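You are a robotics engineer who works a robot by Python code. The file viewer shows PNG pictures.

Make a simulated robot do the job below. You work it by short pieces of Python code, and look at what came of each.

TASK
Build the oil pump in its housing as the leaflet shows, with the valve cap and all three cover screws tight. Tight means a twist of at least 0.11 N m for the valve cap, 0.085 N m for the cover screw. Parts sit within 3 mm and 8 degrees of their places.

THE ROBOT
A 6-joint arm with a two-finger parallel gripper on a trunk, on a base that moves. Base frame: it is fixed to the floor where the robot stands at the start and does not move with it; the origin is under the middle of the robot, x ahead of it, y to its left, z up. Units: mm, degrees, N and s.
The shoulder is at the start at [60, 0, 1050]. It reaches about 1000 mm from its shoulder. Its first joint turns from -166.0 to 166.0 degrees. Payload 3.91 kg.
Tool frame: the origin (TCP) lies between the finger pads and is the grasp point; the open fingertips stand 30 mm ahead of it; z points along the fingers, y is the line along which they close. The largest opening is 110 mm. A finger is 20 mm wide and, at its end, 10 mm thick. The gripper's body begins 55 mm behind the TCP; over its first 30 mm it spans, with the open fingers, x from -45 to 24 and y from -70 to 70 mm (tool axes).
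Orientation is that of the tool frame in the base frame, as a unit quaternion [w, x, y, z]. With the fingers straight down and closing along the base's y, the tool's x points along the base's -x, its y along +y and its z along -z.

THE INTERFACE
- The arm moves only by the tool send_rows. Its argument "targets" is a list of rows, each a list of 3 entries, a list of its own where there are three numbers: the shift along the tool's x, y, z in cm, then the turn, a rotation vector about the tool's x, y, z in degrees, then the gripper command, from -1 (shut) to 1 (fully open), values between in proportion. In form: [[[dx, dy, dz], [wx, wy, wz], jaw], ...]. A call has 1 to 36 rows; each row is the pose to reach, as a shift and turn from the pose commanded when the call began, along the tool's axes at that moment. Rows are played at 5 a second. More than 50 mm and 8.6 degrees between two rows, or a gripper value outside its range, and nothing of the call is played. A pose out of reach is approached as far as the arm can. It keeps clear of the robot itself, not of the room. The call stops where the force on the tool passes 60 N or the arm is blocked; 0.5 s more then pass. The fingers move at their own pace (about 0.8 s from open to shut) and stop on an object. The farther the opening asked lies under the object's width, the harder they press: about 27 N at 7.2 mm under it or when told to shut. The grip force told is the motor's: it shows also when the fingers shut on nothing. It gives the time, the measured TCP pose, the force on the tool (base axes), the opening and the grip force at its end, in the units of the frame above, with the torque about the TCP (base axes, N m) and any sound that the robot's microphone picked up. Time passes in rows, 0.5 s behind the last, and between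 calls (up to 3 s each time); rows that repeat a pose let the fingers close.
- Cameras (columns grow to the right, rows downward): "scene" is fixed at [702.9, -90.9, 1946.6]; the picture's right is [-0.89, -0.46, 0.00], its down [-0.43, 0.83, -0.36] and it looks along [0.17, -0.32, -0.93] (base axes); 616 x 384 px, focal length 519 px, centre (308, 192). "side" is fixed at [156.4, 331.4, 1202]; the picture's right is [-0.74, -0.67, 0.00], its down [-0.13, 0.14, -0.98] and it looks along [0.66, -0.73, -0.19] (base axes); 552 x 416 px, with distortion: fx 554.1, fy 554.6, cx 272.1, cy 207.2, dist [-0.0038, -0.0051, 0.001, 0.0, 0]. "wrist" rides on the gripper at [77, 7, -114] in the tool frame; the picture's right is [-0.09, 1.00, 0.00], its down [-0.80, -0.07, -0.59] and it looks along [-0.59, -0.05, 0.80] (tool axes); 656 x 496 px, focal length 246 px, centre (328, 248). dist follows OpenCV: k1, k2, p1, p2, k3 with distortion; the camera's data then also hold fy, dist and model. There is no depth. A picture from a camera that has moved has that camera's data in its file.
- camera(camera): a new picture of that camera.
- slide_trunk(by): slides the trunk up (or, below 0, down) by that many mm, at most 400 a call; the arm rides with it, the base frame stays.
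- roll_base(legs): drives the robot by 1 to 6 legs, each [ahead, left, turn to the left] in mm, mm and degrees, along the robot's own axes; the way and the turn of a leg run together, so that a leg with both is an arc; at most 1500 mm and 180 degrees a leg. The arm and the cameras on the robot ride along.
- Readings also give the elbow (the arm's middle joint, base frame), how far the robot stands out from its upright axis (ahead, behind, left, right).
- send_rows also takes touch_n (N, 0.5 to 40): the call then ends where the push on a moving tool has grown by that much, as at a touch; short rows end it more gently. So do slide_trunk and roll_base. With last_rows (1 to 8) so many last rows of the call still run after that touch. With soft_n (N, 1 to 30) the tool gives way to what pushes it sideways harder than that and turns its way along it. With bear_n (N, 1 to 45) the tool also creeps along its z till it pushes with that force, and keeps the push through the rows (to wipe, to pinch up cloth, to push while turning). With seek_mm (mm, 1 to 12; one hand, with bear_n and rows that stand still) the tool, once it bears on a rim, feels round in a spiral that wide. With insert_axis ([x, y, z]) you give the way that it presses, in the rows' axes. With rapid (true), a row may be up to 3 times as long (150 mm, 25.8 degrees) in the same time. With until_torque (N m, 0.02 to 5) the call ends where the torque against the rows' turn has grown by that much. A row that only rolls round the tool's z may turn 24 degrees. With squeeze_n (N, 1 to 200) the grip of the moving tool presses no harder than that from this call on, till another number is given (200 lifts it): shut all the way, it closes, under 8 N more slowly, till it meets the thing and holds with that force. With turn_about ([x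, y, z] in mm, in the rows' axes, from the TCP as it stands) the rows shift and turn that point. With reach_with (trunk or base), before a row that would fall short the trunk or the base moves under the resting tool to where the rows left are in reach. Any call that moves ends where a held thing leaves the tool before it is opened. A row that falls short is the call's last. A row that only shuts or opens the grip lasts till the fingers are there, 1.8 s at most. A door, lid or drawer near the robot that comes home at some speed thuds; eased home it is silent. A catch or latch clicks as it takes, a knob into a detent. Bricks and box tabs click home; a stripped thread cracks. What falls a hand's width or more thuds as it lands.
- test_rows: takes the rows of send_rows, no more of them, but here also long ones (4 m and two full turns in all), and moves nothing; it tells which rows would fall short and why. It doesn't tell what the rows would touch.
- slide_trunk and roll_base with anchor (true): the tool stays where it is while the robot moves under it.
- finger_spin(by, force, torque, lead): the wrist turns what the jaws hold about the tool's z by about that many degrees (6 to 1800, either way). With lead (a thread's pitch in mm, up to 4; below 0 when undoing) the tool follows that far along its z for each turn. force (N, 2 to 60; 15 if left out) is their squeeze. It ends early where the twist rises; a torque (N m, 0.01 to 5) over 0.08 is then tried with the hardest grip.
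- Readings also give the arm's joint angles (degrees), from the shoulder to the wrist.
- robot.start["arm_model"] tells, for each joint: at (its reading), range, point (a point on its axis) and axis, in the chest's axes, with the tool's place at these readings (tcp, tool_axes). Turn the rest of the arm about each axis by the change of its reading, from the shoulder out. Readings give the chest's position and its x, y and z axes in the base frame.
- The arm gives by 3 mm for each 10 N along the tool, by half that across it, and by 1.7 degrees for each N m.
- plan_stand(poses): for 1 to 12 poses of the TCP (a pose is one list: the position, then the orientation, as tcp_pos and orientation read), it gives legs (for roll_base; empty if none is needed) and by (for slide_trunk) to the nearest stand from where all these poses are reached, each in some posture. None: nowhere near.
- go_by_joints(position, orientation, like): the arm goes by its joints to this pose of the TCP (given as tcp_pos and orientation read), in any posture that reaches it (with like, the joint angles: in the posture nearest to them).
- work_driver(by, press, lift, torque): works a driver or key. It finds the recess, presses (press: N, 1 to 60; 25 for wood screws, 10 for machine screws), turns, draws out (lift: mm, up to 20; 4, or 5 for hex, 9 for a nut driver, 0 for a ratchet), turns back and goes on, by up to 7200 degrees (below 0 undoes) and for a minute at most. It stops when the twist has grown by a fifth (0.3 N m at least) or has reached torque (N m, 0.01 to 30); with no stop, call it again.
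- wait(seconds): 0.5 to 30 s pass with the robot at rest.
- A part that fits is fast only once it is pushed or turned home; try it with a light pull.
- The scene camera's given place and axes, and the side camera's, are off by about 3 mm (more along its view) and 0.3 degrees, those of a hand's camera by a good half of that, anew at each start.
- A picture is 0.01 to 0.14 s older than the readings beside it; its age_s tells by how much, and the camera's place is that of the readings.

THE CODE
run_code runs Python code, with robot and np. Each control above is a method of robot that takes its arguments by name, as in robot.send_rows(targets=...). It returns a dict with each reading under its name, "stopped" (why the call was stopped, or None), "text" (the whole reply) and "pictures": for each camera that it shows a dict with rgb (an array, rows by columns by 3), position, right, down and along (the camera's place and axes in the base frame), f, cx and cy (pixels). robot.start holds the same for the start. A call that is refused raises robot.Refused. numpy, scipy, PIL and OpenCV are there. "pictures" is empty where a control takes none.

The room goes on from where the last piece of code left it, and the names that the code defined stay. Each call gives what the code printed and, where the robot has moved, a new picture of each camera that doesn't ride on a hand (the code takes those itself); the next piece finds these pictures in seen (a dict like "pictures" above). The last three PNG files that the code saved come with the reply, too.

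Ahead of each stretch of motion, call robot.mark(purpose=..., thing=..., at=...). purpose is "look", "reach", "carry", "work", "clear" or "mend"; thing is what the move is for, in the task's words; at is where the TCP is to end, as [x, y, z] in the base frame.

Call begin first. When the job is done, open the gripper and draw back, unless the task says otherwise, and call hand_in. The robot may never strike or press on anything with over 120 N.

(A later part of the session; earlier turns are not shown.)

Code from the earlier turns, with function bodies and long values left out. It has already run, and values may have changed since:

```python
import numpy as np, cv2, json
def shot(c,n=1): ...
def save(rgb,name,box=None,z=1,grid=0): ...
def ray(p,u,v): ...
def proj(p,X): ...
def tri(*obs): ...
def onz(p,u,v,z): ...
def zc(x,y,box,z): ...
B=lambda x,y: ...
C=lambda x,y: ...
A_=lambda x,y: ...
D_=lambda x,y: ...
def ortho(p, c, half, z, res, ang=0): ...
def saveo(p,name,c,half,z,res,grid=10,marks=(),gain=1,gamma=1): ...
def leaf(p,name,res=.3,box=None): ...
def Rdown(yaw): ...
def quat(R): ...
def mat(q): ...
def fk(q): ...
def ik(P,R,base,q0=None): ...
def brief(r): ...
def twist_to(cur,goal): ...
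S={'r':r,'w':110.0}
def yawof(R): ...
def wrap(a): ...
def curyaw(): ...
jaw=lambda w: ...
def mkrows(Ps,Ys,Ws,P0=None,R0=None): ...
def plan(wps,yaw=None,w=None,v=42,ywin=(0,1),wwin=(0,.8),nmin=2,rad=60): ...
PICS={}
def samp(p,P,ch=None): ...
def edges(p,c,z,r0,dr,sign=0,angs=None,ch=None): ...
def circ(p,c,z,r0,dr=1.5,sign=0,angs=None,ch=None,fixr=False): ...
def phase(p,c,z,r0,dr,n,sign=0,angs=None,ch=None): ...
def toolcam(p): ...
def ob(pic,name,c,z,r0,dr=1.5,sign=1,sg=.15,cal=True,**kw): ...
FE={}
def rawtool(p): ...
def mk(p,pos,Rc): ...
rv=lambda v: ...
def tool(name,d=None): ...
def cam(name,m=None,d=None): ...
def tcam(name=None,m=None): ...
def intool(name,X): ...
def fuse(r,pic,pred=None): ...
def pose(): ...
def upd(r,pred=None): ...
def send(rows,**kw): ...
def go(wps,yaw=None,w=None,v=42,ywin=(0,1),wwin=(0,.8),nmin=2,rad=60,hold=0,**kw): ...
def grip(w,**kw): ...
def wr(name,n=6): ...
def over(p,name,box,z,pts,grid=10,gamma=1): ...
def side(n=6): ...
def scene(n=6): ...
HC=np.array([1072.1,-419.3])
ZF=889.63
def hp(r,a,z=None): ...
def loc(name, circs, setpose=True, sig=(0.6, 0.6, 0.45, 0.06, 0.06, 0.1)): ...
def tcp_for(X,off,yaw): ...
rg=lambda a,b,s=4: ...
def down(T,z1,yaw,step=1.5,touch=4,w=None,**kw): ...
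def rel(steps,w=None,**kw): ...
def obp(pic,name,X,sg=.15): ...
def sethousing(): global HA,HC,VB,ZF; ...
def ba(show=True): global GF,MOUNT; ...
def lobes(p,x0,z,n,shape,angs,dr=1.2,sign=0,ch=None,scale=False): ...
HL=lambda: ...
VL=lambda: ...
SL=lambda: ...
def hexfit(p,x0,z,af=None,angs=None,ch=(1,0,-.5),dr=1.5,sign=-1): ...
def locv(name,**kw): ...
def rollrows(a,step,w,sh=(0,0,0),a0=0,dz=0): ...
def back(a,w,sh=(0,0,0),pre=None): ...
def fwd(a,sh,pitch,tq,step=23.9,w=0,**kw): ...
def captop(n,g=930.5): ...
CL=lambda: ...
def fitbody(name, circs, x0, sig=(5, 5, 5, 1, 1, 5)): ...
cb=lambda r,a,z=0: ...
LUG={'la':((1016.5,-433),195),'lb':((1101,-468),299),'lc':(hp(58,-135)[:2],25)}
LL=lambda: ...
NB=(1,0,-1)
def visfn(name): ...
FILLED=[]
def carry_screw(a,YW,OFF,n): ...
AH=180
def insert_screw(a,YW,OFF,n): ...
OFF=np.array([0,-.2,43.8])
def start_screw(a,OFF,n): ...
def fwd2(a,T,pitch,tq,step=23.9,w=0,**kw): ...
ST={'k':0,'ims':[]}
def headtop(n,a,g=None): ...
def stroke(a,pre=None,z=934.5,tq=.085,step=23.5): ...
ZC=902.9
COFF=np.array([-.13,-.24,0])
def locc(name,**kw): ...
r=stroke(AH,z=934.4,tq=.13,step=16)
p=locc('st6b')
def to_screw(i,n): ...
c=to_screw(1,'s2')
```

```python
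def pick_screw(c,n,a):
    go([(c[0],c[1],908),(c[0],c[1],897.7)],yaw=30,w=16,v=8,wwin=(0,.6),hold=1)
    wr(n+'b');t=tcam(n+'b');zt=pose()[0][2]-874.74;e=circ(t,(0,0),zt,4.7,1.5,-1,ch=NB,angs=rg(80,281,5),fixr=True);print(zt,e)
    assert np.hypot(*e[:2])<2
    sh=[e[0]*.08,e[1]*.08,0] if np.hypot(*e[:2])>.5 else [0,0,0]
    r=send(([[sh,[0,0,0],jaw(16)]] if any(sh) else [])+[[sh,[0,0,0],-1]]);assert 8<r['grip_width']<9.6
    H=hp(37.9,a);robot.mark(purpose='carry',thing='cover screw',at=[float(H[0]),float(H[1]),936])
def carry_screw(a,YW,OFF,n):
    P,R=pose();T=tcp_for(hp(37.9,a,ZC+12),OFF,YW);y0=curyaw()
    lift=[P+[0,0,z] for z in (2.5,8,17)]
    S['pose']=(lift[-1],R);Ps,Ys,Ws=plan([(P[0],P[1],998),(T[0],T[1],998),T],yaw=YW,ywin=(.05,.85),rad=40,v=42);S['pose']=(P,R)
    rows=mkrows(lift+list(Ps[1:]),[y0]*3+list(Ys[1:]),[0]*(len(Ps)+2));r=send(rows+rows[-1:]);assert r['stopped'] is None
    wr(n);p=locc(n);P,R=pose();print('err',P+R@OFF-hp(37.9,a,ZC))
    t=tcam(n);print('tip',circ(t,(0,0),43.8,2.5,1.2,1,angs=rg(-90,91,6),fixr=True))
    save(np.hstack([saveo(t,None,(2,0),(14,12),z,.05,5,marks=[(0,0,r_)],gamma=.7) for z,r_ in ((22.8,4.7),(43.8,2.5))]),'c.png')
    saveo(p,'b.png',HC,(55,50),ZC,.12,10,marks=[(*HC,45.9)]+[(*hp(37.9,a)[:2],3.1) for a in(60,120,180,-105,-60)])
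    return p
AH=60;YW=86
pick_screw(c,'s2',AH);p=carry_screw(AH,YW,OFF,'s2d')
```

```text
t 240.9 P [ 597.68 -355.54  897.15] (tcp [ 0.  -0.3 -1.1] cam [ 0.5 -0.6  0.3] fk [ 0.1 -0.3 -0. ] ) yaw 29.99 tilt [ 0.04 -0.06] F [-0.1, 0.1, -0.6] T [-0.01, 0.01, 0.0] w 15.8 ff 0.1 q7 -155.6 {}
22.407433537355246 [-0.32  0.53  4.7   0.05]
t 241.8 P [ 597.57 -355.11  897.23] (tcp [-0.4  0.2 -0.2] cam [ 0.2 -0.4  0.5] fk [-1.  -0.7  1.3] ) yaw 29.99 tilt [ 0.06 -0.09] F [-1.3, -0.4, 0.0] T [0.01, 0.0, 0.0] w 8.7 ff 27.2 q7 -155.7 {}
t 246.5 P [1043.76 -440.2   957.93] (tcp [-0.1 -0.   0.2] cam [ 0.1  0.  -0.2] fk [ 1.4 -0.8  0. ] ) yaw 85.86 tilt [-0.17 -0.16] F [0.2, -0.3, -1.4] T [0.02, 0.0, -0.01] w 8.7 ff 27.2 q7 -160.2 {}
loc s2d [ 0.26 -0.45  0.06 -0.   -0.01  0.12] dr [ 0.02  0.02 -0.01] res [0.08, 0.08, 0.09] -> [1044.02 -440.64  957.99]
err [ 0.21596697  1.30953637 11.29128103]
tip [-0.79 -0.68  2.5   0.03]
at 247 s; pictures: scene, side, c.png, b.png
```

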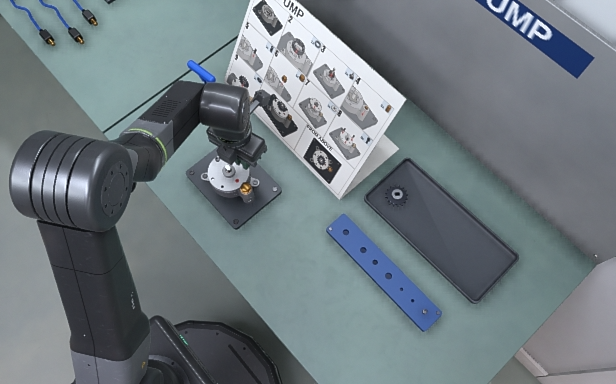

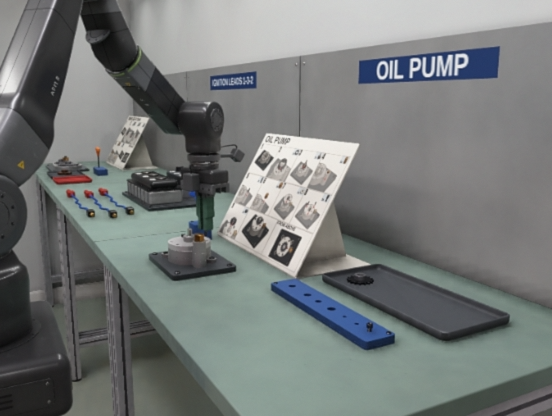

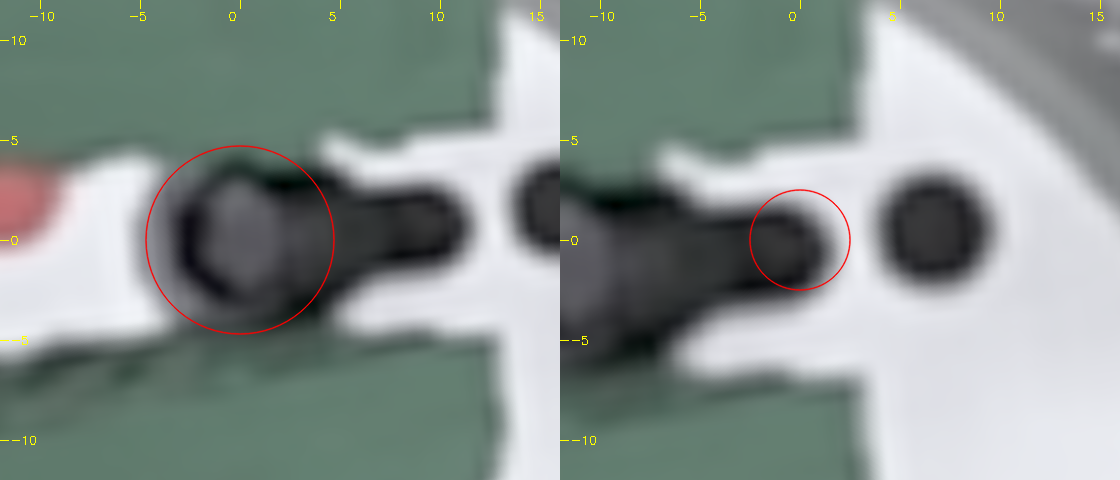

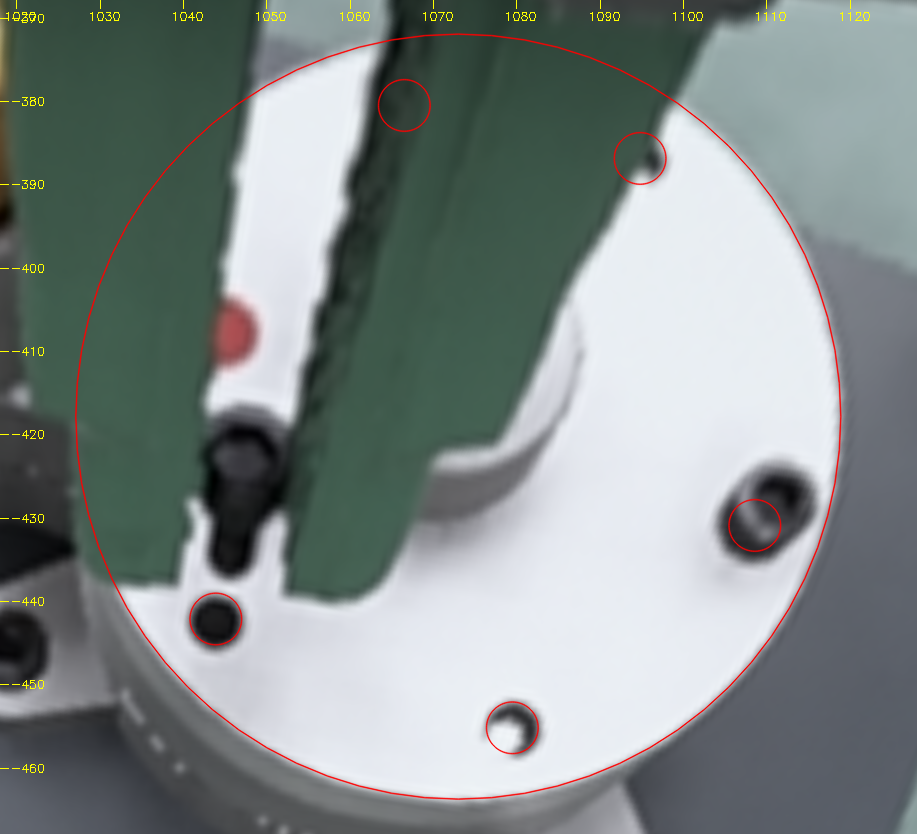

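```python
def insert_screw(a,YW,OFF,n):
    H=hp(37.9,a+.1,ZC)+COFF/2
    go(tcp_for(H+[0,0,2.5],OFF,YW),yaw=YW,v=4,hold=1)
    wr(n+'e');p=locc(n+'e');P,R=pose();print('err',P+R@OFF-H)
    r=down(tcp_for(H+[0,0,1.5],OFF,YW),ZC+29.8,YW,step=1.3,touch=3)
    wr(n+'f');p=locc(n+'f');P,R=pose();print('err',P+R@OFF-H);return p
FILLED.append(AH);OFF=np.array([-.5,-.6,43.3])
p=insert_screw(AH,YW,OFF,'s2')
save(p['rgb'],'a.png',(278,160,378,250),9,20)
```

```text
t 247.8 P [1043.05 -443.26  948.95] (tcp [-0.4 -0.4  0.1] cam [ 0.  -0.7  0.4] fk [ 1.6 -0.2 -1.4] ) yaw 85.95 tilt [-0.13 -0.08] F [-0.6, -0.1, -0.3] T [-0.01, -0.01, -0.02] w 8.7 ff 26.8 q7 -160.3 {}
loc s2e [ 0.24  0.61 -1.1   0.    0.   -0.01] dr [ 0.04  0.01 -0.  ] res [0.09, 0.06, 0.05] -> [1043.29 -442.65  947.86]
err [-0.03659821  0.00503466  1.65616879]
t 250.9 P [1043.61 -443.17  935.42] (tcp [ 0.5 -0.2 -0.4] cam [-0.6  0.3  0.5] fk [ 1.1  0.3 -0.7] ) yaw 85.83 tilt [0.24 0.2 ] F [0.4, 1.1, 0.1] T [0.02, 0.01, -0.03] w 8.9 ff 26.8 q7 -160.9 {'stopped': "stopped in row 13: the force on the tool changed by as much as was asked; the commanded pose now lies on the row's line, as far along as the tool got", 'stopped in row 13': "the force on the tool changed by as much as was asked; the commanded pose now lies on the row's line, as far along as the tool got"}
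loc s2f [ 0.05  0.46 -0.18 -0.    0.    0.07] dr [0.02 0.01 0.01] res [0.08, 0.08, 0.11] -> [1043.67 -442.71  935.23]
err [  0.62066724   0.14876282 -10.96329207]
at 251 s; pictures: scene, side, a.png
```

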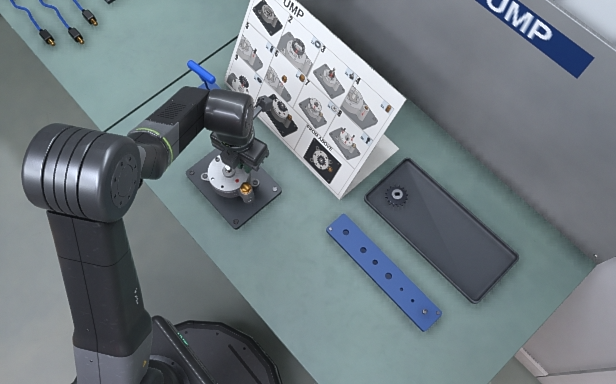

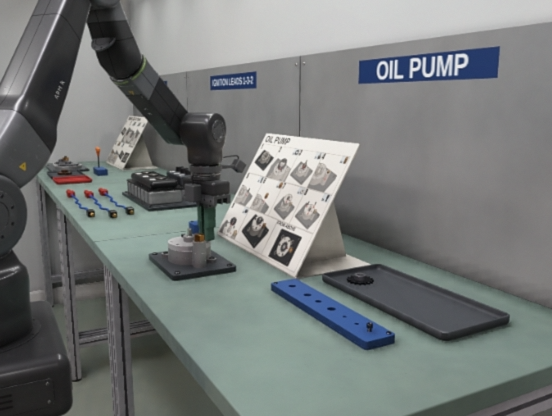

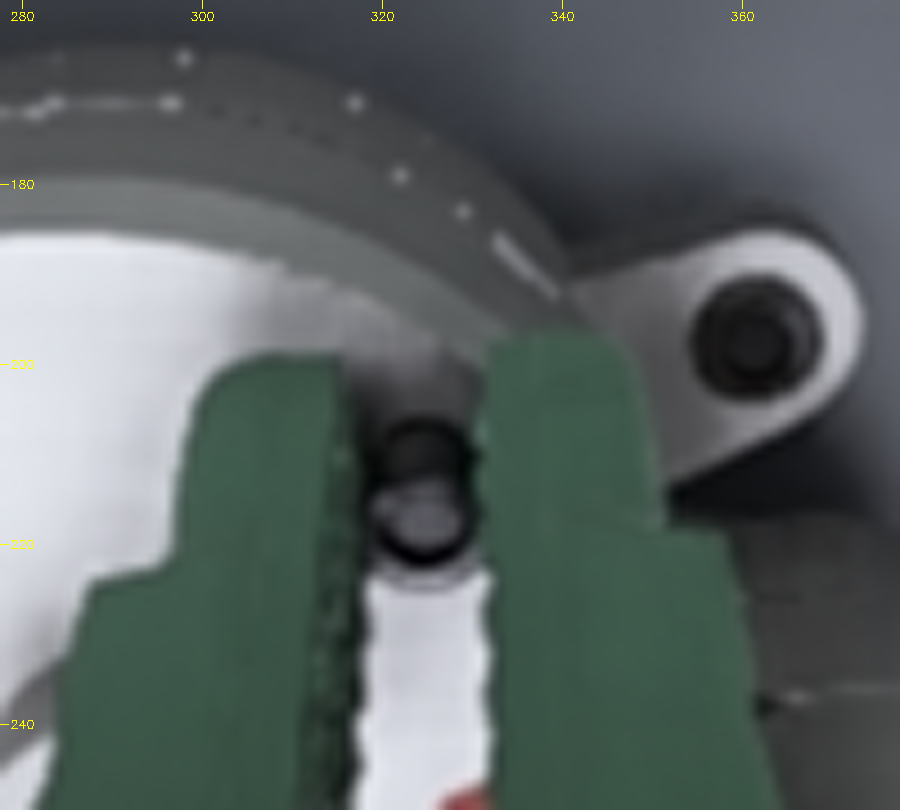

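```python
def start_screw(a,OFF,n):
    H=hp(37.9,a,ZC);P,R=pose();e=R.T@(H-P)-OFF;sh=(.7*e[0],.7*e[1],.3);z0=P[2]
    robot.mark(purpose='work',thing='cover screw',at=[float(H[0]),float(H[1]),934])
    r=send([[[x/10 for x in sh],[0,0,0],-1]]+rollrows(165-S['r']['joint angles'][6],18,0,sh),bear_n=3,until_torque=.14)
    wr(n+'g');p=locc(n+'g');P,R=pose();print('sank',z0-P[2],headtop(n+'f',a),headtop(n+'g',a))
    if r['stopped'] is None:
        d=(0,0,-3);r=rel([(0,0,-1.6),d,d,d])
        wr(n+'h');p=locc(n+'h');print('rose',pose()[0][2]-P[2])
    save(np.hstack([PICS[n+k]['rgb'][190:232,305:345] for k in 'fgh' if n+k in PICS]),'a.png',None,10)
start_screw(AH,np.array([-.3,0,43.3]),'s2')
```

```text
t 255.4 P [1043.81 -442.74  934.34] (tcp [-0.3 -0.6 -0.3] cam [0.4 0.7 0.4] fk [ 1.9 -0.5 -0.2] ) yaw -240.03 tilt [0.41 0.03] F [2.7, 0.8, 3.4] T [0.03, -0.07, 0.0] w 8.8 ff 26.5 q7 164.9 {}
loc s2g [ 0.04  0.21 -0.12 -0.01  0.02  0.09] dr [ 0.    0.02  0.01 -0.02] res [0.1, 0.07, 0.05, 0.04] -> [1043.85 -442.54  934.22]
sank 1.0135067031166045 (10.06, 8.15) (6.62, 7.95)
t 256.2 P [1043.78 -442.72  934.33] (tcp [-0.3 -0.6 -0.3] cam [0.4 0.8 0.4] fk [ 0.6 -0.4  2.1] ) yaw -240.10 tilt [0.43 0.04] F [4.5, -1.4, -2.4] T [-0.03, -0.09, -0.01] w 8.8 ff 27.2 q7 164.8 {'mean force': [4.0, -0.82, -2.44]}
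loc s2h [ 0.08  0.16 -0.03 -0.01  0.01  0.1 ] dr [-0.01  0.03  0.01 -0.01] res [0.1, 0.07, 0.1, 0.04] -> [1043.86 -442.56  934.3 ]
rose 0.08452075677848825
at 256 s; pictures: scene, side, a.png
```

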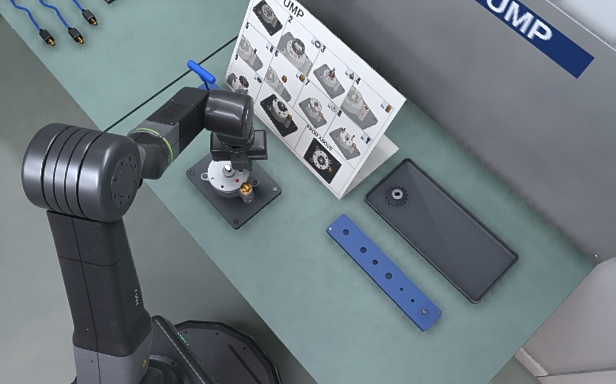

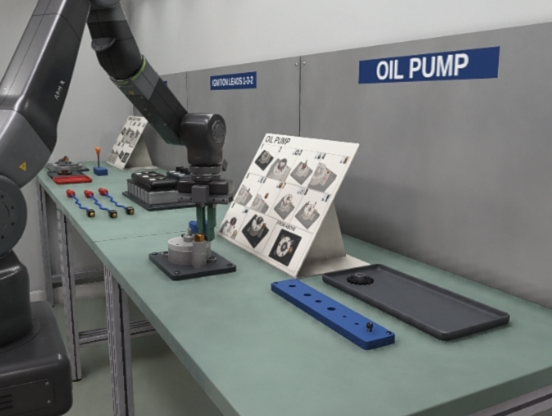

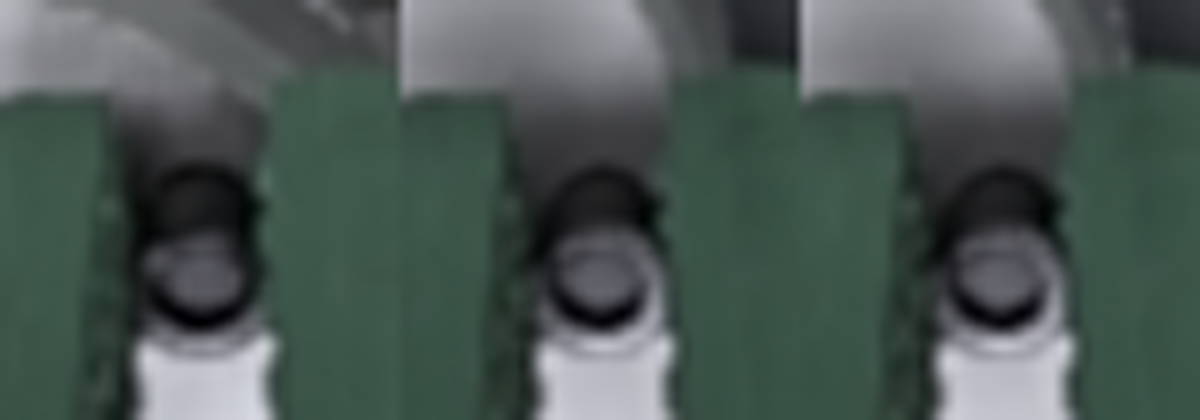

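```python
ST['ims']=[]
r=stroke(AH,pre=(0,0,.6),z=934.7,tq=.15)
for i in range(2):
    if r['stopped'] is None and r['ft_torque'][2]<.08 and abs(r['contact_force'][2])<3.5: r=stroke(AH,z=934.7,tq=.15)
save(np.hstack(ST['ims']),'a.png',None,7)
```

```text
t 260.3 P [1043.09 -442.86  935.87] (tcp [-0.2  0.2  0.1] cam [ 0.2 -0.2 -0.2] fk [ 0.5 -0.1  1.8] ) yaw 85.34 tilt [-0.1   0.18] F [-0.6, 0.5, 0.1] T [0.0, 0.01, 0.0] w 13.8 ff 0.0 q7 -160.0 {}
loc st7 [-0.31  0.43 -0.32 -0.    0.   -0.01] dr [0.01 0.   0.01] res [0.07, 0.06, 0.06] -> [1042.78 -442.43  935.55]
   axis in tool [-0.35 -1.13 27.65] HEAD (9.08, 7.95)
t 264.5 P [1043.7  -442.7   933.27] (tcp [0.5 0.  0. ] cam [-0.7 -0.  -0. ] fk [ 0.5 -0.1  2.1] ) yaw -240.21 tilt [-0.03  0.13] F [-0.3, 1.7, -0.1] T [-0.01, -0.01, 0.0] w 8.7 ff 27.1 q7 165.5 {}
t 268.3 P [1044.35 -443.62  933.79] (tcp [-0.2  0.6 -0.2] cam [ 0.4 -0.9  0.3] fk [0.4 1.1 1.6] ) yaw 85.66 tilt [-0.02  0.09] F [0.1, -0.9, 0.6] T [-0.02, 0.03, 0.0] w 14.0 ff 0.0 q7 -160.3 {}
loc st8 [-0.43  1.39  0.09 -0.01  0.    0.03] dr [0.02 0.01 0.01] res [0.08, 0.06, 0.06] -> [1043.92 -442.23  933.88]
   axis in tool [-0.1   0.03 25.98] HEAD (8.27, 7.68)
t 273.1 P [1043.47 -442.97  932.86] (tcp [ 0.2 -0.4 -0.4] cam [-0.3  0.6  0.5] fk [-0.1  1.2  1.2] ) yaw -239.79 tilt [ 0.01 -0.02] F [-2.5, 0.1, -0.2] T [0.05, 0.01, 0.02] w 8.7 ff 26.5 q7 165.2 {}
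t 277.0 P [1043.5  -442.25  933.45] (tcp [ 0.   0.1 -0.1] cam [-0.  -0.   0.1] fk [ 0.3 -1.   2. ] ) yaw 85.98 tilt [0.33 0.08] F [0.0, -0.2, -0.6] T [0.0, -0.02, -0.01] w 13.4 ff 0.1 q7 -161.1 {}
loc st9 [ 0.27 -0.05  0.47 -0.01  0.    0.04] dr [0.01 0.01 0.  ] res [0.07, 0.07, 0.05] -> [1043.77 -442.3   933.92]
   axis in tool [-0.17  0.05 26.02] HEAD (7.21, 7.58)
t 280.8 P [1044.   -442.37  934.74] (tcp [-0.1 -0.  -0.1] cam [0.1 0.  0.2] fk [-0.3  0.1  0.9] ) yaw -239.53 tilt [-0.26 -0.07] F [-3.3, -0.2, 0.0] T [0.0, 0.04, 0.0] w 8.9 ff 27.1 q7 165.3 {}
at 281 s; pictures: scene, side, a.png
```

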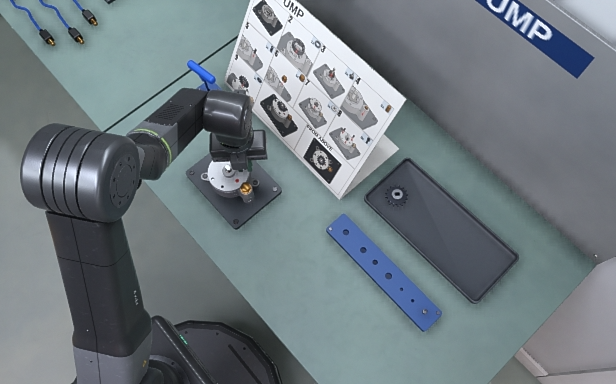

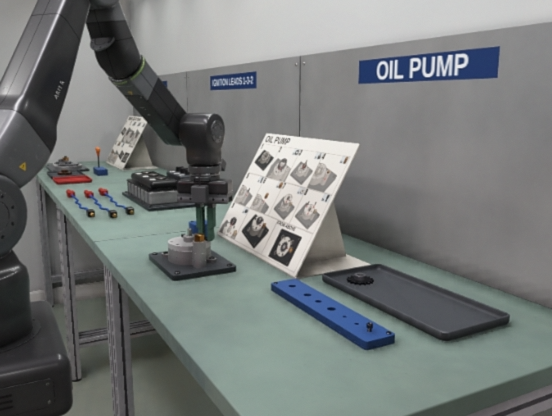

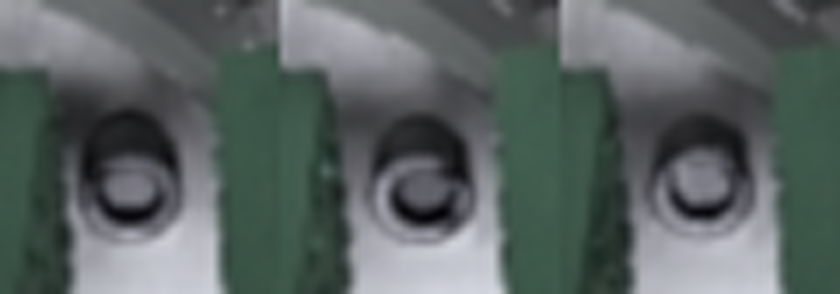

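```python
for i in range(2):
    if r['stopped'] is None and r['ft_torque'][2]<.08 and abs(r['contact_force'][2])<3.5: r=stroke(AH,z=934.6,tq=.15)
wr('s2z');p=locc('s2z');print(headtop('s2z',AH))
save(np.hstack(ST['ims']+[p['rgb'][190:232,305:345]]),'a.png',None,6)
if r['stopped'] is None and ST['h'][0]<6.8:
    c=to_screw(2,'s3')
    save(side()['rgb'],'c.png',(160,215,220,265),14,10)
```

```text
t 284.4 P [1044.12 -442.47  934.67] (tcp [-0.2  0.3  0. ] cam [ 0.3 -0.4 -0. ] fk [0.1 0.2 0.8] ) yaw 86.02 tilt [-0.35 -0.18] F [-0.2, 0.1, -0.2] T [-0.03, -0.01, -0.01] w 14.1 ff 0.1 q7 -160.1 {}
loc st10 [ 0.56  0.9  -0.23  0.   -0.    0.08] dr [ 0.01  0.02 -0.01] res [0.06, 0.03, 0.05] -> [1044.68 -441.57  934.45]
   axis in tool [ 0.47  0.61 26.55] HEAD (6.66, 7.74)
t 288.4 P [1044.38 -442.56  934.42] (tcp [ 0.2  0.1 -0.3] cam [-0.3 -0.1  0.4] fk [-1.   0.3 -1.8] ) yaw -239.19 tilt [ 0.28 -0.17] F [2.9, -0.7, 2.2] T [0.02, -0.12, -0.01] w 8.4 ff 26.5 q7 164.2 {}
t 292.3 P [1042.36 -442.87  932.84] (tcp [ 0.6 -0.3 -0.1] cam [-0.8  0.4  0.2] fk [ 0.1  0.4 -0. ] ) yaw 85.35 tilt [0.02 0.18] F [1.0, -0.3, 0.3] T [-0.01, -0.01, 0.02] w 13.7 ff 0.0 q7 -160.2 {}
loc st11 [ 0.56  0.65  0.12 -0.01 -0.01  0.08] dr [0.   0.   0.01] res [0.05, 0.05, 0.08] -> [1042.92 -442.21  932.96]
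   axis in tool [-0.12 -0.94 25.06] HEAD (6.1, 6.48)
t 296.8 P [1044.56 -442.81  934.49] (tcp [0.3 0.8 0. ] cam [-0.4 -1.1 -0. ] fk [-0.2  0.5 -0.5] ) yaw -239.59 tilt [ 0.1  -0.04] F [1.2, -1.7, -0.2] T [-0.06, -0.03, 0.04] w 8.6 ff 26.4 q7 164.9 {}
loc s2z [-0.3   0.08 -0.13 -0.01  0.01  0.1 ] dr [-0.01  0.02  0.01 -0.  ] res [0.04, 0.03, 0.09, 0.05] -> [1044.26 -442.73  934.36]
(5.0, 6.44)
t 297.5 P [1043.99 -442.48  934.4 ] (tcp [-0.2  0.3 -0.1] cam [-0.4  0.3  0.3] fk [-0.7  0.2 -0.3] ) yaw -239.56 tilt [ 0.11 -0.05] F [-0.1, 1.1, 0.5] T [-0.04, -0.02, -0.01] w 15.3 ff 0.0 q7 164.9 {'mean force': [0.5, -1.04, -0.08]}
rows 35
t 305.5 P [ 568.35 -342.26  916.35] (tcp [-0.   0.1  0.1] cam [ 0.1 -0.1 -0.1] fk [0.1 0.1 0.7] ) yaw 29.68 tilt [ 0.14 -0.06] F [-0.1, 0.3, 0.5] T [0.05, 0.03, 0.03] w 25.3 ff 0.1 q7 -158.6 {}
head [ 566.76 -344.07    4.75    0.03] [ 567.52 -343.65  874.75]
at 306 s; pictures: scene, side, a.png, b.png, c.png
```

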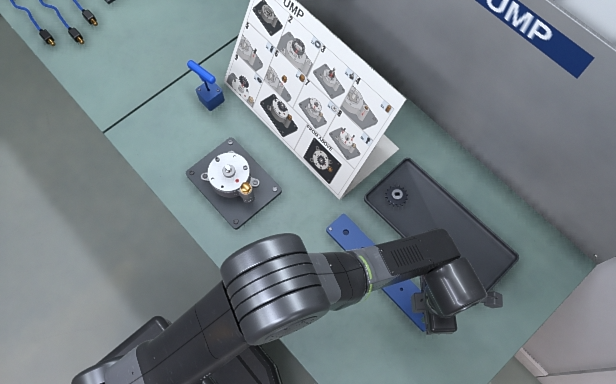

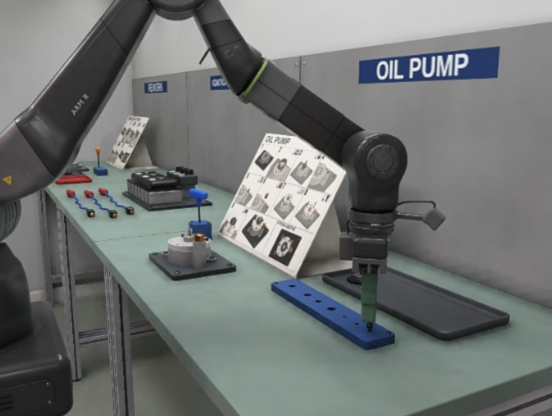

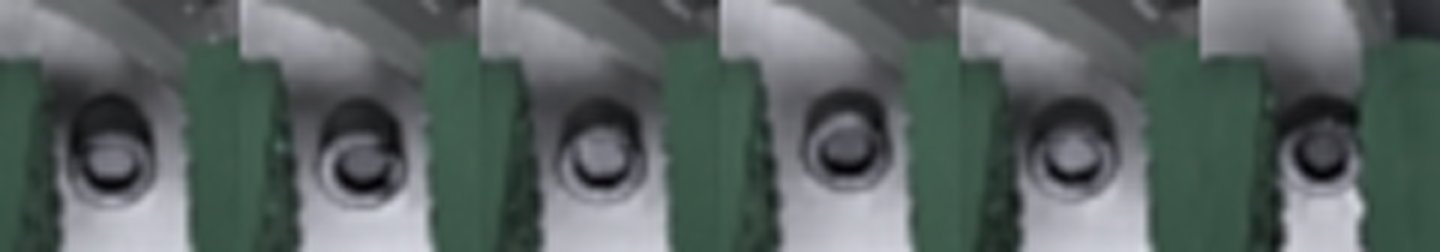

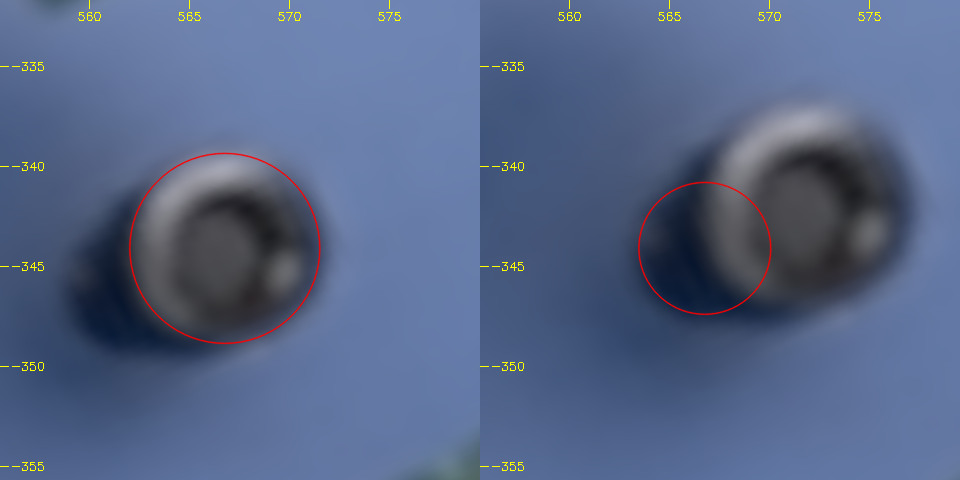

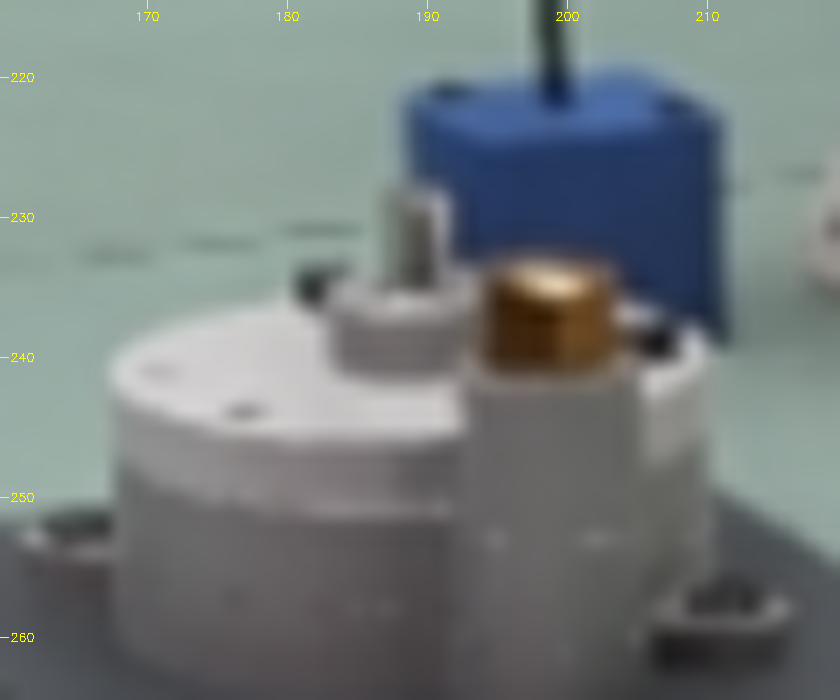

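```python
AH=-60;YW=90;OFF=np.array([0,-.2,43.6])
pick_screw(c,'s3',AH);p=carry_screw(AH,YW,OFF,'s3d')
```

```text
t 306.8 P [ 566.82 -344.06  898.09] (tcp [ 0.4 -0.   0.6] cam [-0.3  0.1  0.1] fk [0.6 0.4 0.1] ) yaw 30.09 tilt [ 0.07 -0.01] F [1.7, 1.2, -0.4] T [-0.04, 0.0, 0.0] w 16.5 ff 0.0 q7 -159.0 {}
23.354760574814918 [-0.53 -0.12  4.7   0.05]
t 307.7 P [ 567.03 -344.03  898.32] (tcp [ 0.1 -0.2  0.5] cam [-0.6 -0.1 -0.1] fk [0.1 0.1 0.4] ) yaw 30.15 tilt [0.13 0.02] F [-0.4, 1.0, 0.2] T [-0.02, 0.03, 0.01] w 8.6 ff 26.6 q7 -159.1 {}
t 312.7 P [1065.59 -380.33  957.26] (tcp [ 0.   0.6 -0.2] cam [-0.  -0.8  0.2] fk [ 0.6 -0.4 -0.1] ) yaw 90.02 tilt [-0.38 -0.11] F [-0.5, 0.7, 0.8] T [0.01, 0.0, -0.01] w 8.6 ff 26.7 q7 -159.3 {}
loc s3d [ 0.06  0.26 -0.27 -0.01  0.01  0.06] dr [ 0.04 -0.02  0.04 -0.02] res [0.06, 0.07, 0.05, 0.04] -> [1065.65 -380.07  956.98]
err [-0.94300307  0.29778517 10.48100031]
tip [-0.59 -0.41  2.5   0.05]
at 313 s; pictures: scene, side, c.png, b.png
```

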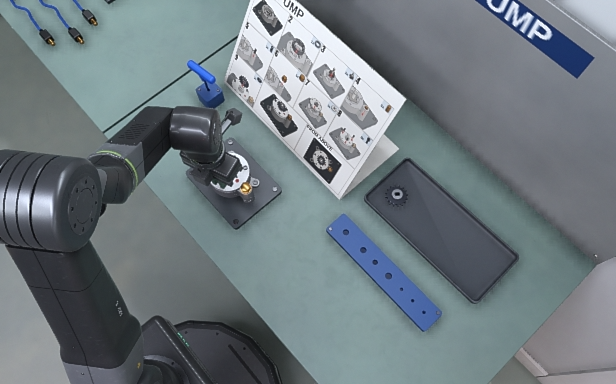

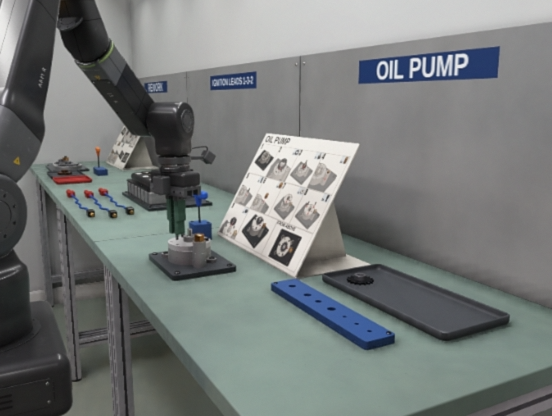

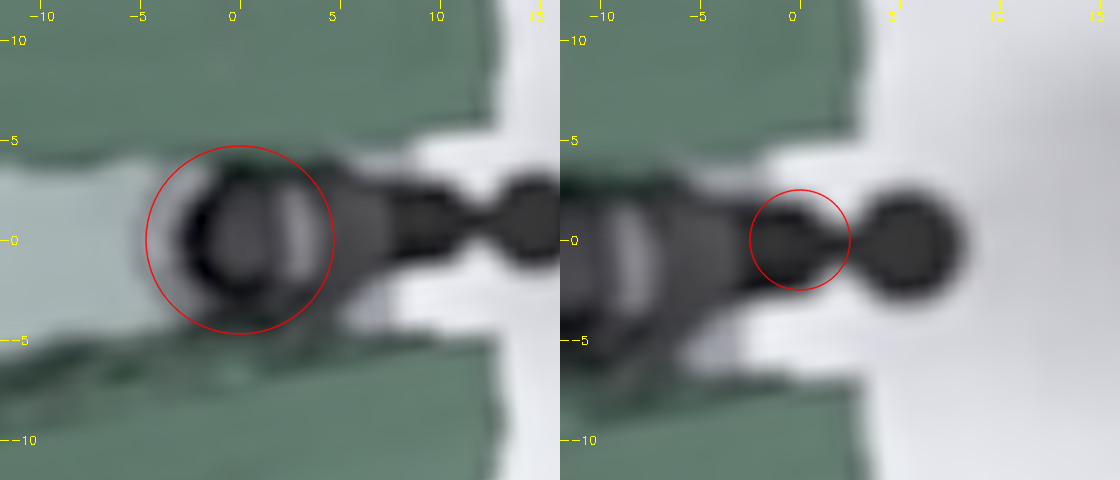

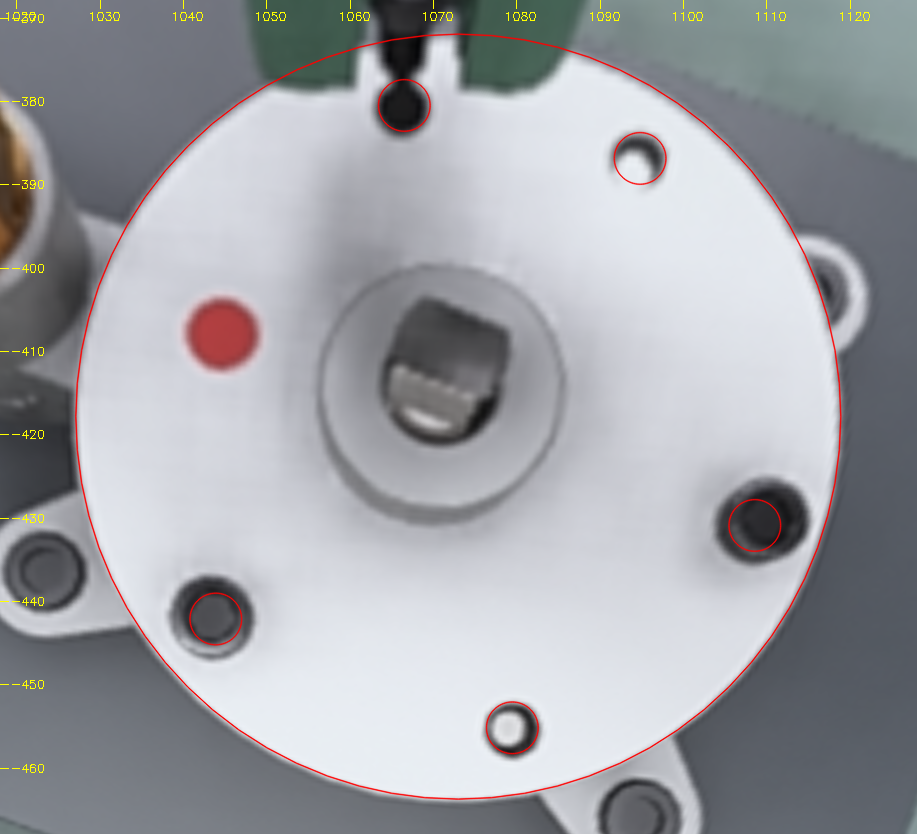

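```python
FILLED.append(AH);OFF=np.array([-.55,-.35,43.8])
p=insert_screw(AH,YW,OFF,'s3');P,R=pose()
if abs(P[2]-OFF[2]-ZF)<1.5: start_screw(AH,np.array([-.3,0,43.8]),'s3')
save(p['rgb'],'b.png',(278,160,378,250),9,20)
```

```text
t 313.5 P [1066.01 -381.5   949.57] (tcp [-0.4 -0.2  0.2] cam [ 0.5 -0.6  0.6] fk [ 0.9 -0.9  0.2] ) yaw 89.98 tilt [0.03 0.07] F [-0.2, -0.1, 0.0] T [0.02, -0.02, -0.02] w 8.6 ff 27.4 q7 -159.9 {}
loc s3e [ 0.16  0.03 -0.16 -0.01 -0.    0.08] dr [ 0.04 -0.01  0.02 -0.03] res [0.06, 0.04, 0.08, 0.05] -> [1066.17 -381.48  949.41]
err [ 0.17346808 -0.28537415  2.71308588]
t 316.3 P [1066.37 -380.96  936.73] (tcp [ 0.  -0.1  0.3] cam [-0.   0.2 -0.3] fk [ 0.3 -1.6  0.2] ) yaw 89.91 tilt [-0.04  0.2 ] F [-0.3, 0.3, -0.1] T [0.01, 0.01, -0.05] w 8.6 ff 27.2 q7 -159.8 {'stopped': "stopped in row 12: the force on the tool changed by as much as was asked; the commanded pose now lies on the row's line, as far along as the tool got", 'stopped in row 12': "the force on the tool changed by as much as was asked; the commanded pose now lies on the row's line, as far along as the tool got"}
loc s3f [-0.   -0.25 -0.17 -0.01  0.    0.14] dr [ 0.04 -0.02  0.03 -0.02] res [0.04, 0.07, 0.07, 0.03] -> [1066.36 -381.21  936.56]
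err [  0.31099839   0.07979603 -10.13741091]
t 320.8 P [1065.74 -382.23  934.83] (tcp [-0.6 -0.2 -0.1] cam [0.8 0.2 0.2] fk [1.6 0.6 1.1] ) yaw -235.01 tilt [0.22 0.05] F [-1.5, 0.0, 1.9] T [-0.01, 0.03, 0.0] w 8.5 ff 27.3 q7 165.0 {}
loc s3g [ 0.89  1.31  0.68 -0.01 -0.01 -0.  ] dr [ 0.02 -0.03  0.03 -0.02] res [0.03, 0.03, 0.03, 0.06] -> [1066.63 -380.92  935.51]
sank 1.0488897159978023 (11.22, 7.95) (5.95, 8.23)
t 321.6 P [1066.1  -381.59  934.99] (tcp [-1.  -0.9 -0.3] cam [1.3 1.2 0.4] fk [1.4 0.  0.6] ) yaw -234.83 tilt [0.23 0.14] F [0.3, 0.4, -7.2] T [0.0, -0.03, 0.0] w 8.5 ff 26.9 q7 164.8 {'mean force': [-0.65, -0.1, -5.64]}
loc s3h [ 0.53  0.62  0.55 -0.01 -0.   -0.03] dr [ 0.02 -0.03  0.03 -0.02] res [0.03, 0.03, 0.06, 0.07] -> [1066.63 -380.98  935.54]
rose 0.027058578840296832
at 322 s; pictures: scene, side, a.png, b.png
```

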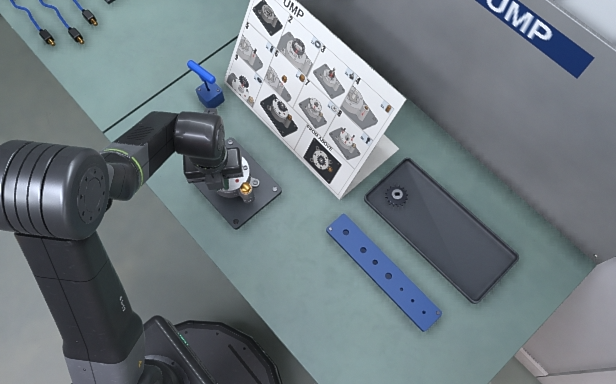

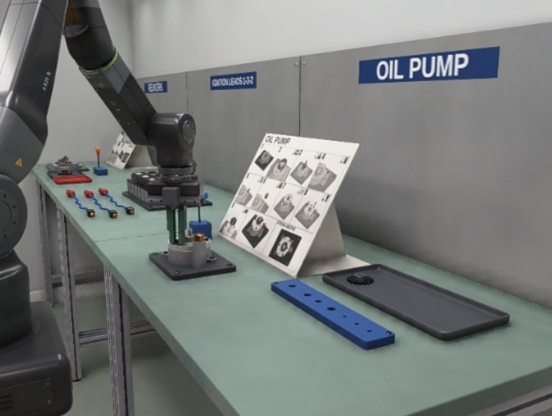

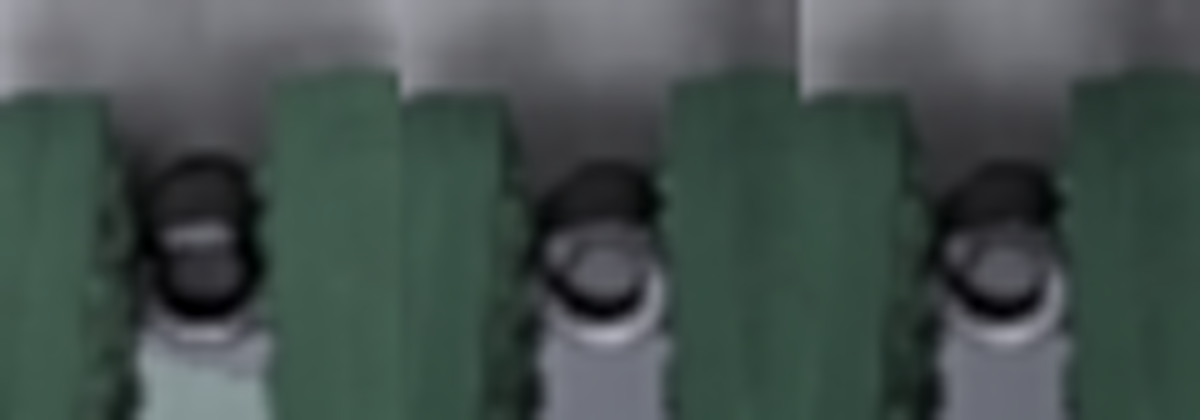

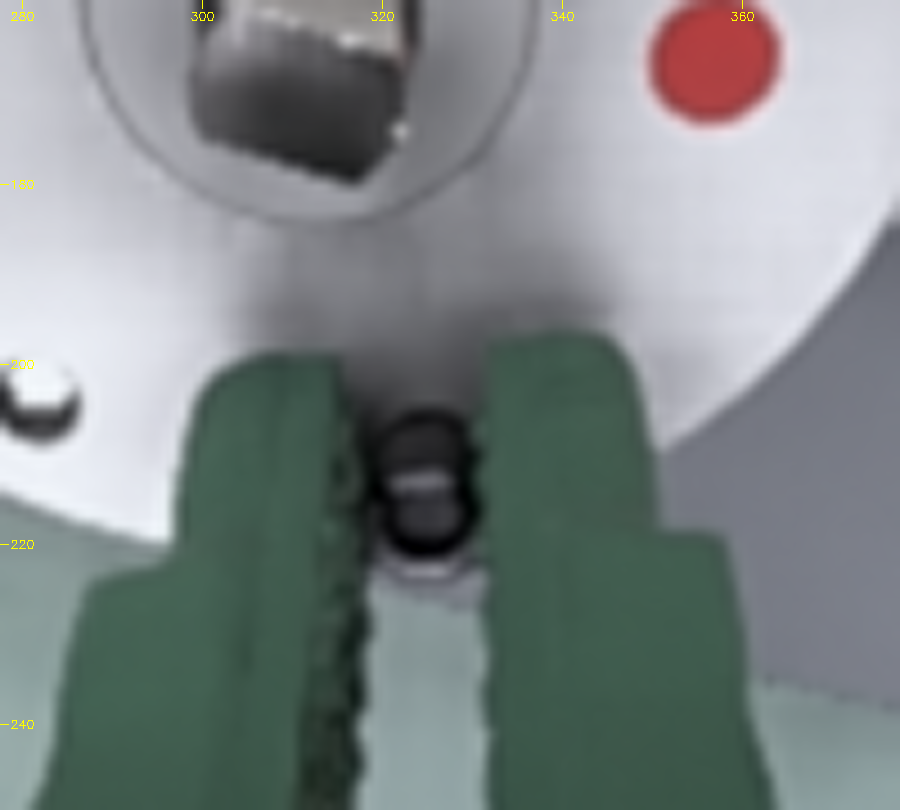

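```python
ST['ims']=[]
r=stroke(AH,pre=(0,0,1.7),z=934.7,tq=.15)
for i in range(4):
    if r['stopped'] is None and r['ft_torque'][2]<.08 and abs(r['contact_force'][2])<3.5: r=stroke(AH,z=934.7,tq=.15)
wr('s3z');p=locc('s3z')
save(np.hstack(ST['ims']+[p['rgb'][190:232,305:345]]),'a.png',None,6)
H=hp(37.9,AH,ZC)
save(np.hstack([saveo(cam('st%d'%k),None,H,(8,10),ZC+5,.06,5,marks=[(*H[:2],4.75)],gamma=.7) for k in range(12,ST['k']+1)]),'b.png')
save(side()['rgb'],'c.png',(160,180,220,265),11,10)
```

```text
t 326.1 P [1066.14 -382.05  935.5 ] (tcp [-1.2 -0.5 -0.3] cam [1.6 0.6 0.4] fk [1.2 0.2 0.7] ) yaw 90.11 tilt [-0.03  0.04] F [-0.4, -0.1, 0.4] T [0.0, -0.01, 0.01] w 13.6 ff 0.1 q7 -159.8 {}
loc st12 [ 0.45  1.1   0.53 -0.01  0.    0.  ] dr [ 0.03 -0.03  0.02 -0.02] res [0.06, 0.07, 0.08, 0.03] -> [1066.59 -380.94  936.03]
   axis in tool [-0.47  0.08 28.14] HEAD (9.99, 7.75)
t 330.2 P [1066.8  -381.77  932.9 ] (tcp [-0.1  0.1  0.1] cam [ 0.1 -0.1 -0.1] fk [ 0.2 -0.2  0.7] ) yaw -235.43 tilt [ 0.19 -0.06] F [0.4, -1.9, -0.4] T [-0.02, -0.05, -0.02] w 9.0 ff 27.0 q7 165.5 {}
t 334.0 P [1066.67 -379.89  934.17] (tcp [ 0.5  0.4 -0.4] cam [-0.7 -0.5  0.5] fk [ 1.  -1.4  0.6] ) yaw 90.35 tilt [-0.05 -0.04] F [0.3, 1.3, -0.2] T [0.01, -0.03, -0.01] w 13.8 ff 0.0 q7 -159.9 {}
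loc st13 [ 0.44 -0.71 -0.16 -0.01 -0.    0.08] dr [ 0.03 -0.03  0.03 -0.02] res [0.03, 0.07, 0.06, 0.05] -> [1067.11 -380.6   934.01]
   axis in tool [-0.17  0.59 26.11] HEAD (5.47, 7.57)
t 338.3 P [1065.5  -380.32  933.27] (tcp [-0.5  0.  -0.6] cam [ 0.7 -0.   0.7] fk [ 1.2 -0.7  0.4] ) yaw -234.83 tilt [0.07 0.11] F [0.4, 1.2, -0.5] T [-0.02, 0.0, 0.01] w 8.6 ff 27.3 q7 164.9 {}
t 342.2 P [1065.68 -380.44  933.63] (tcp [-0.7 -0.1 -0.5] cam [0.9 0.1 0.7] fk [ 1.3 -0.5  0.6] ) yaw 90.54 tilt [ 0.46 -0.  ] F [-0.3, -0.2, 0.7] T [0.0, -0.02, 0.0] w 13.6 ff 0.0 q7 -160.8 {}
loc st14 [ 0.64  0.01  0.27 -0.02  0.    0.  ] dr [ 0.03 -0.03  0.03 -0.02] res [0.03, 0.07, 0.07, 0.03] -> [1066.32 -380.43  933.9 ]
   axis in tool [ 0.03  0.03 26.  ] HEAD (7.36, 7.77)
t 346.2 P [1065.4  -380.35  932.94] (tcp [-0.5  0.2 -0.4] cam [ 0.7 -0.3  0.6] fk [ 1.5 -0.8  0.7] ) yaw -234.92 tilt [-0.16  0.22] F [-0.5, 0.3, 0.2] T [0.01, -0.07, 0.05] w 8.9 ff 27.2 q7 165.3 {}
t 350.1 P [1066.15 -380.44  934.4 ] (tcp [-0.1  0.2 -0.2] cam [ 0.1 -0.3  0.3] fk [ 0.8 -0.7 -0.3] ) yaw 90.82 tilt [-0.26  0.02] F [0.6, -0.5, -0.9] T [0.0, -0.01, 0.0] w 14.0 ff 0.0 q7 -160.2 {}
loc st15 [ 0.32 -0.03 -0.24 -0.01 -0.    0.04] dr [ 0.03 -0.01  0.02 -0.02] res [0.02, 0.04, 0.03, 0.07] -> [1066.48 -380.47  934.16]
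   axis in tool [-0.   -0.14 26.26] HEAD (6.78, 7.67)
t 354.6 P [1066.75 -380.56  933.69] (tcp [-0.7  0.3  0. ] cam [ 1.  -0.3 -0. ] fk [ 0.5 -1.2  0.7] ) yaw -234.37 tilt [0.17 0.14] F [0.3, 0.9, -0.4] T [0.03, -0.02, -0.04] w 8.3 ff 27.0 q7 164.3 {}
t 358.7 P [1067.01 -380.8   933.48] (tcp [-0.2 -0.4  0.2] cam [ 0.3  0.5 -0.3] fk [-0.2 -0.4 -0.2] ) yaw 89.97 tilt [0.12 0.16] F [1.0, 0.3, 0.7] T [0.02, -0.02, -0.02] w 13.5 ff 0.0 q7 -159.9 {}
loc st16 [-1.02  0.13 -0.3  -0.02  0.01  0.01] dr [ 0.02 -0.02  0.05 -0.02] res [0.03, 0.06, 0.06, 0.07] -> [1065.99 -380.68  933.18]
   axis in tool [-0.15 -0.46 25.29] HEAD (5.93, 6.66)
t 362.8 P [1066.68 -380.19  934.16] (tcp [-0.7 -0.1 -0.1] cam [0.9 0.1 0.1] fk [ 0.1 -1.1  0.5] ) yaw -235.15 tilt [-0.29 -0.1 ] F [-1.7, 0.0, 2.3] T [-0.03, 0.05, 0.0] w 8.6 ff 26.5 q7 165.8 {}
loc s3z [-0.43  0.11  0.18 -0.01 -0.01  0.07] dr [ 0.02 -0.02  0.02 -0.02] res [0.03, 0.03, 0.03, 0.05] -> [1066.25 -380.08  934.34]
at 363 s; pictures: scene, side, a.png, b.png, c.png
```

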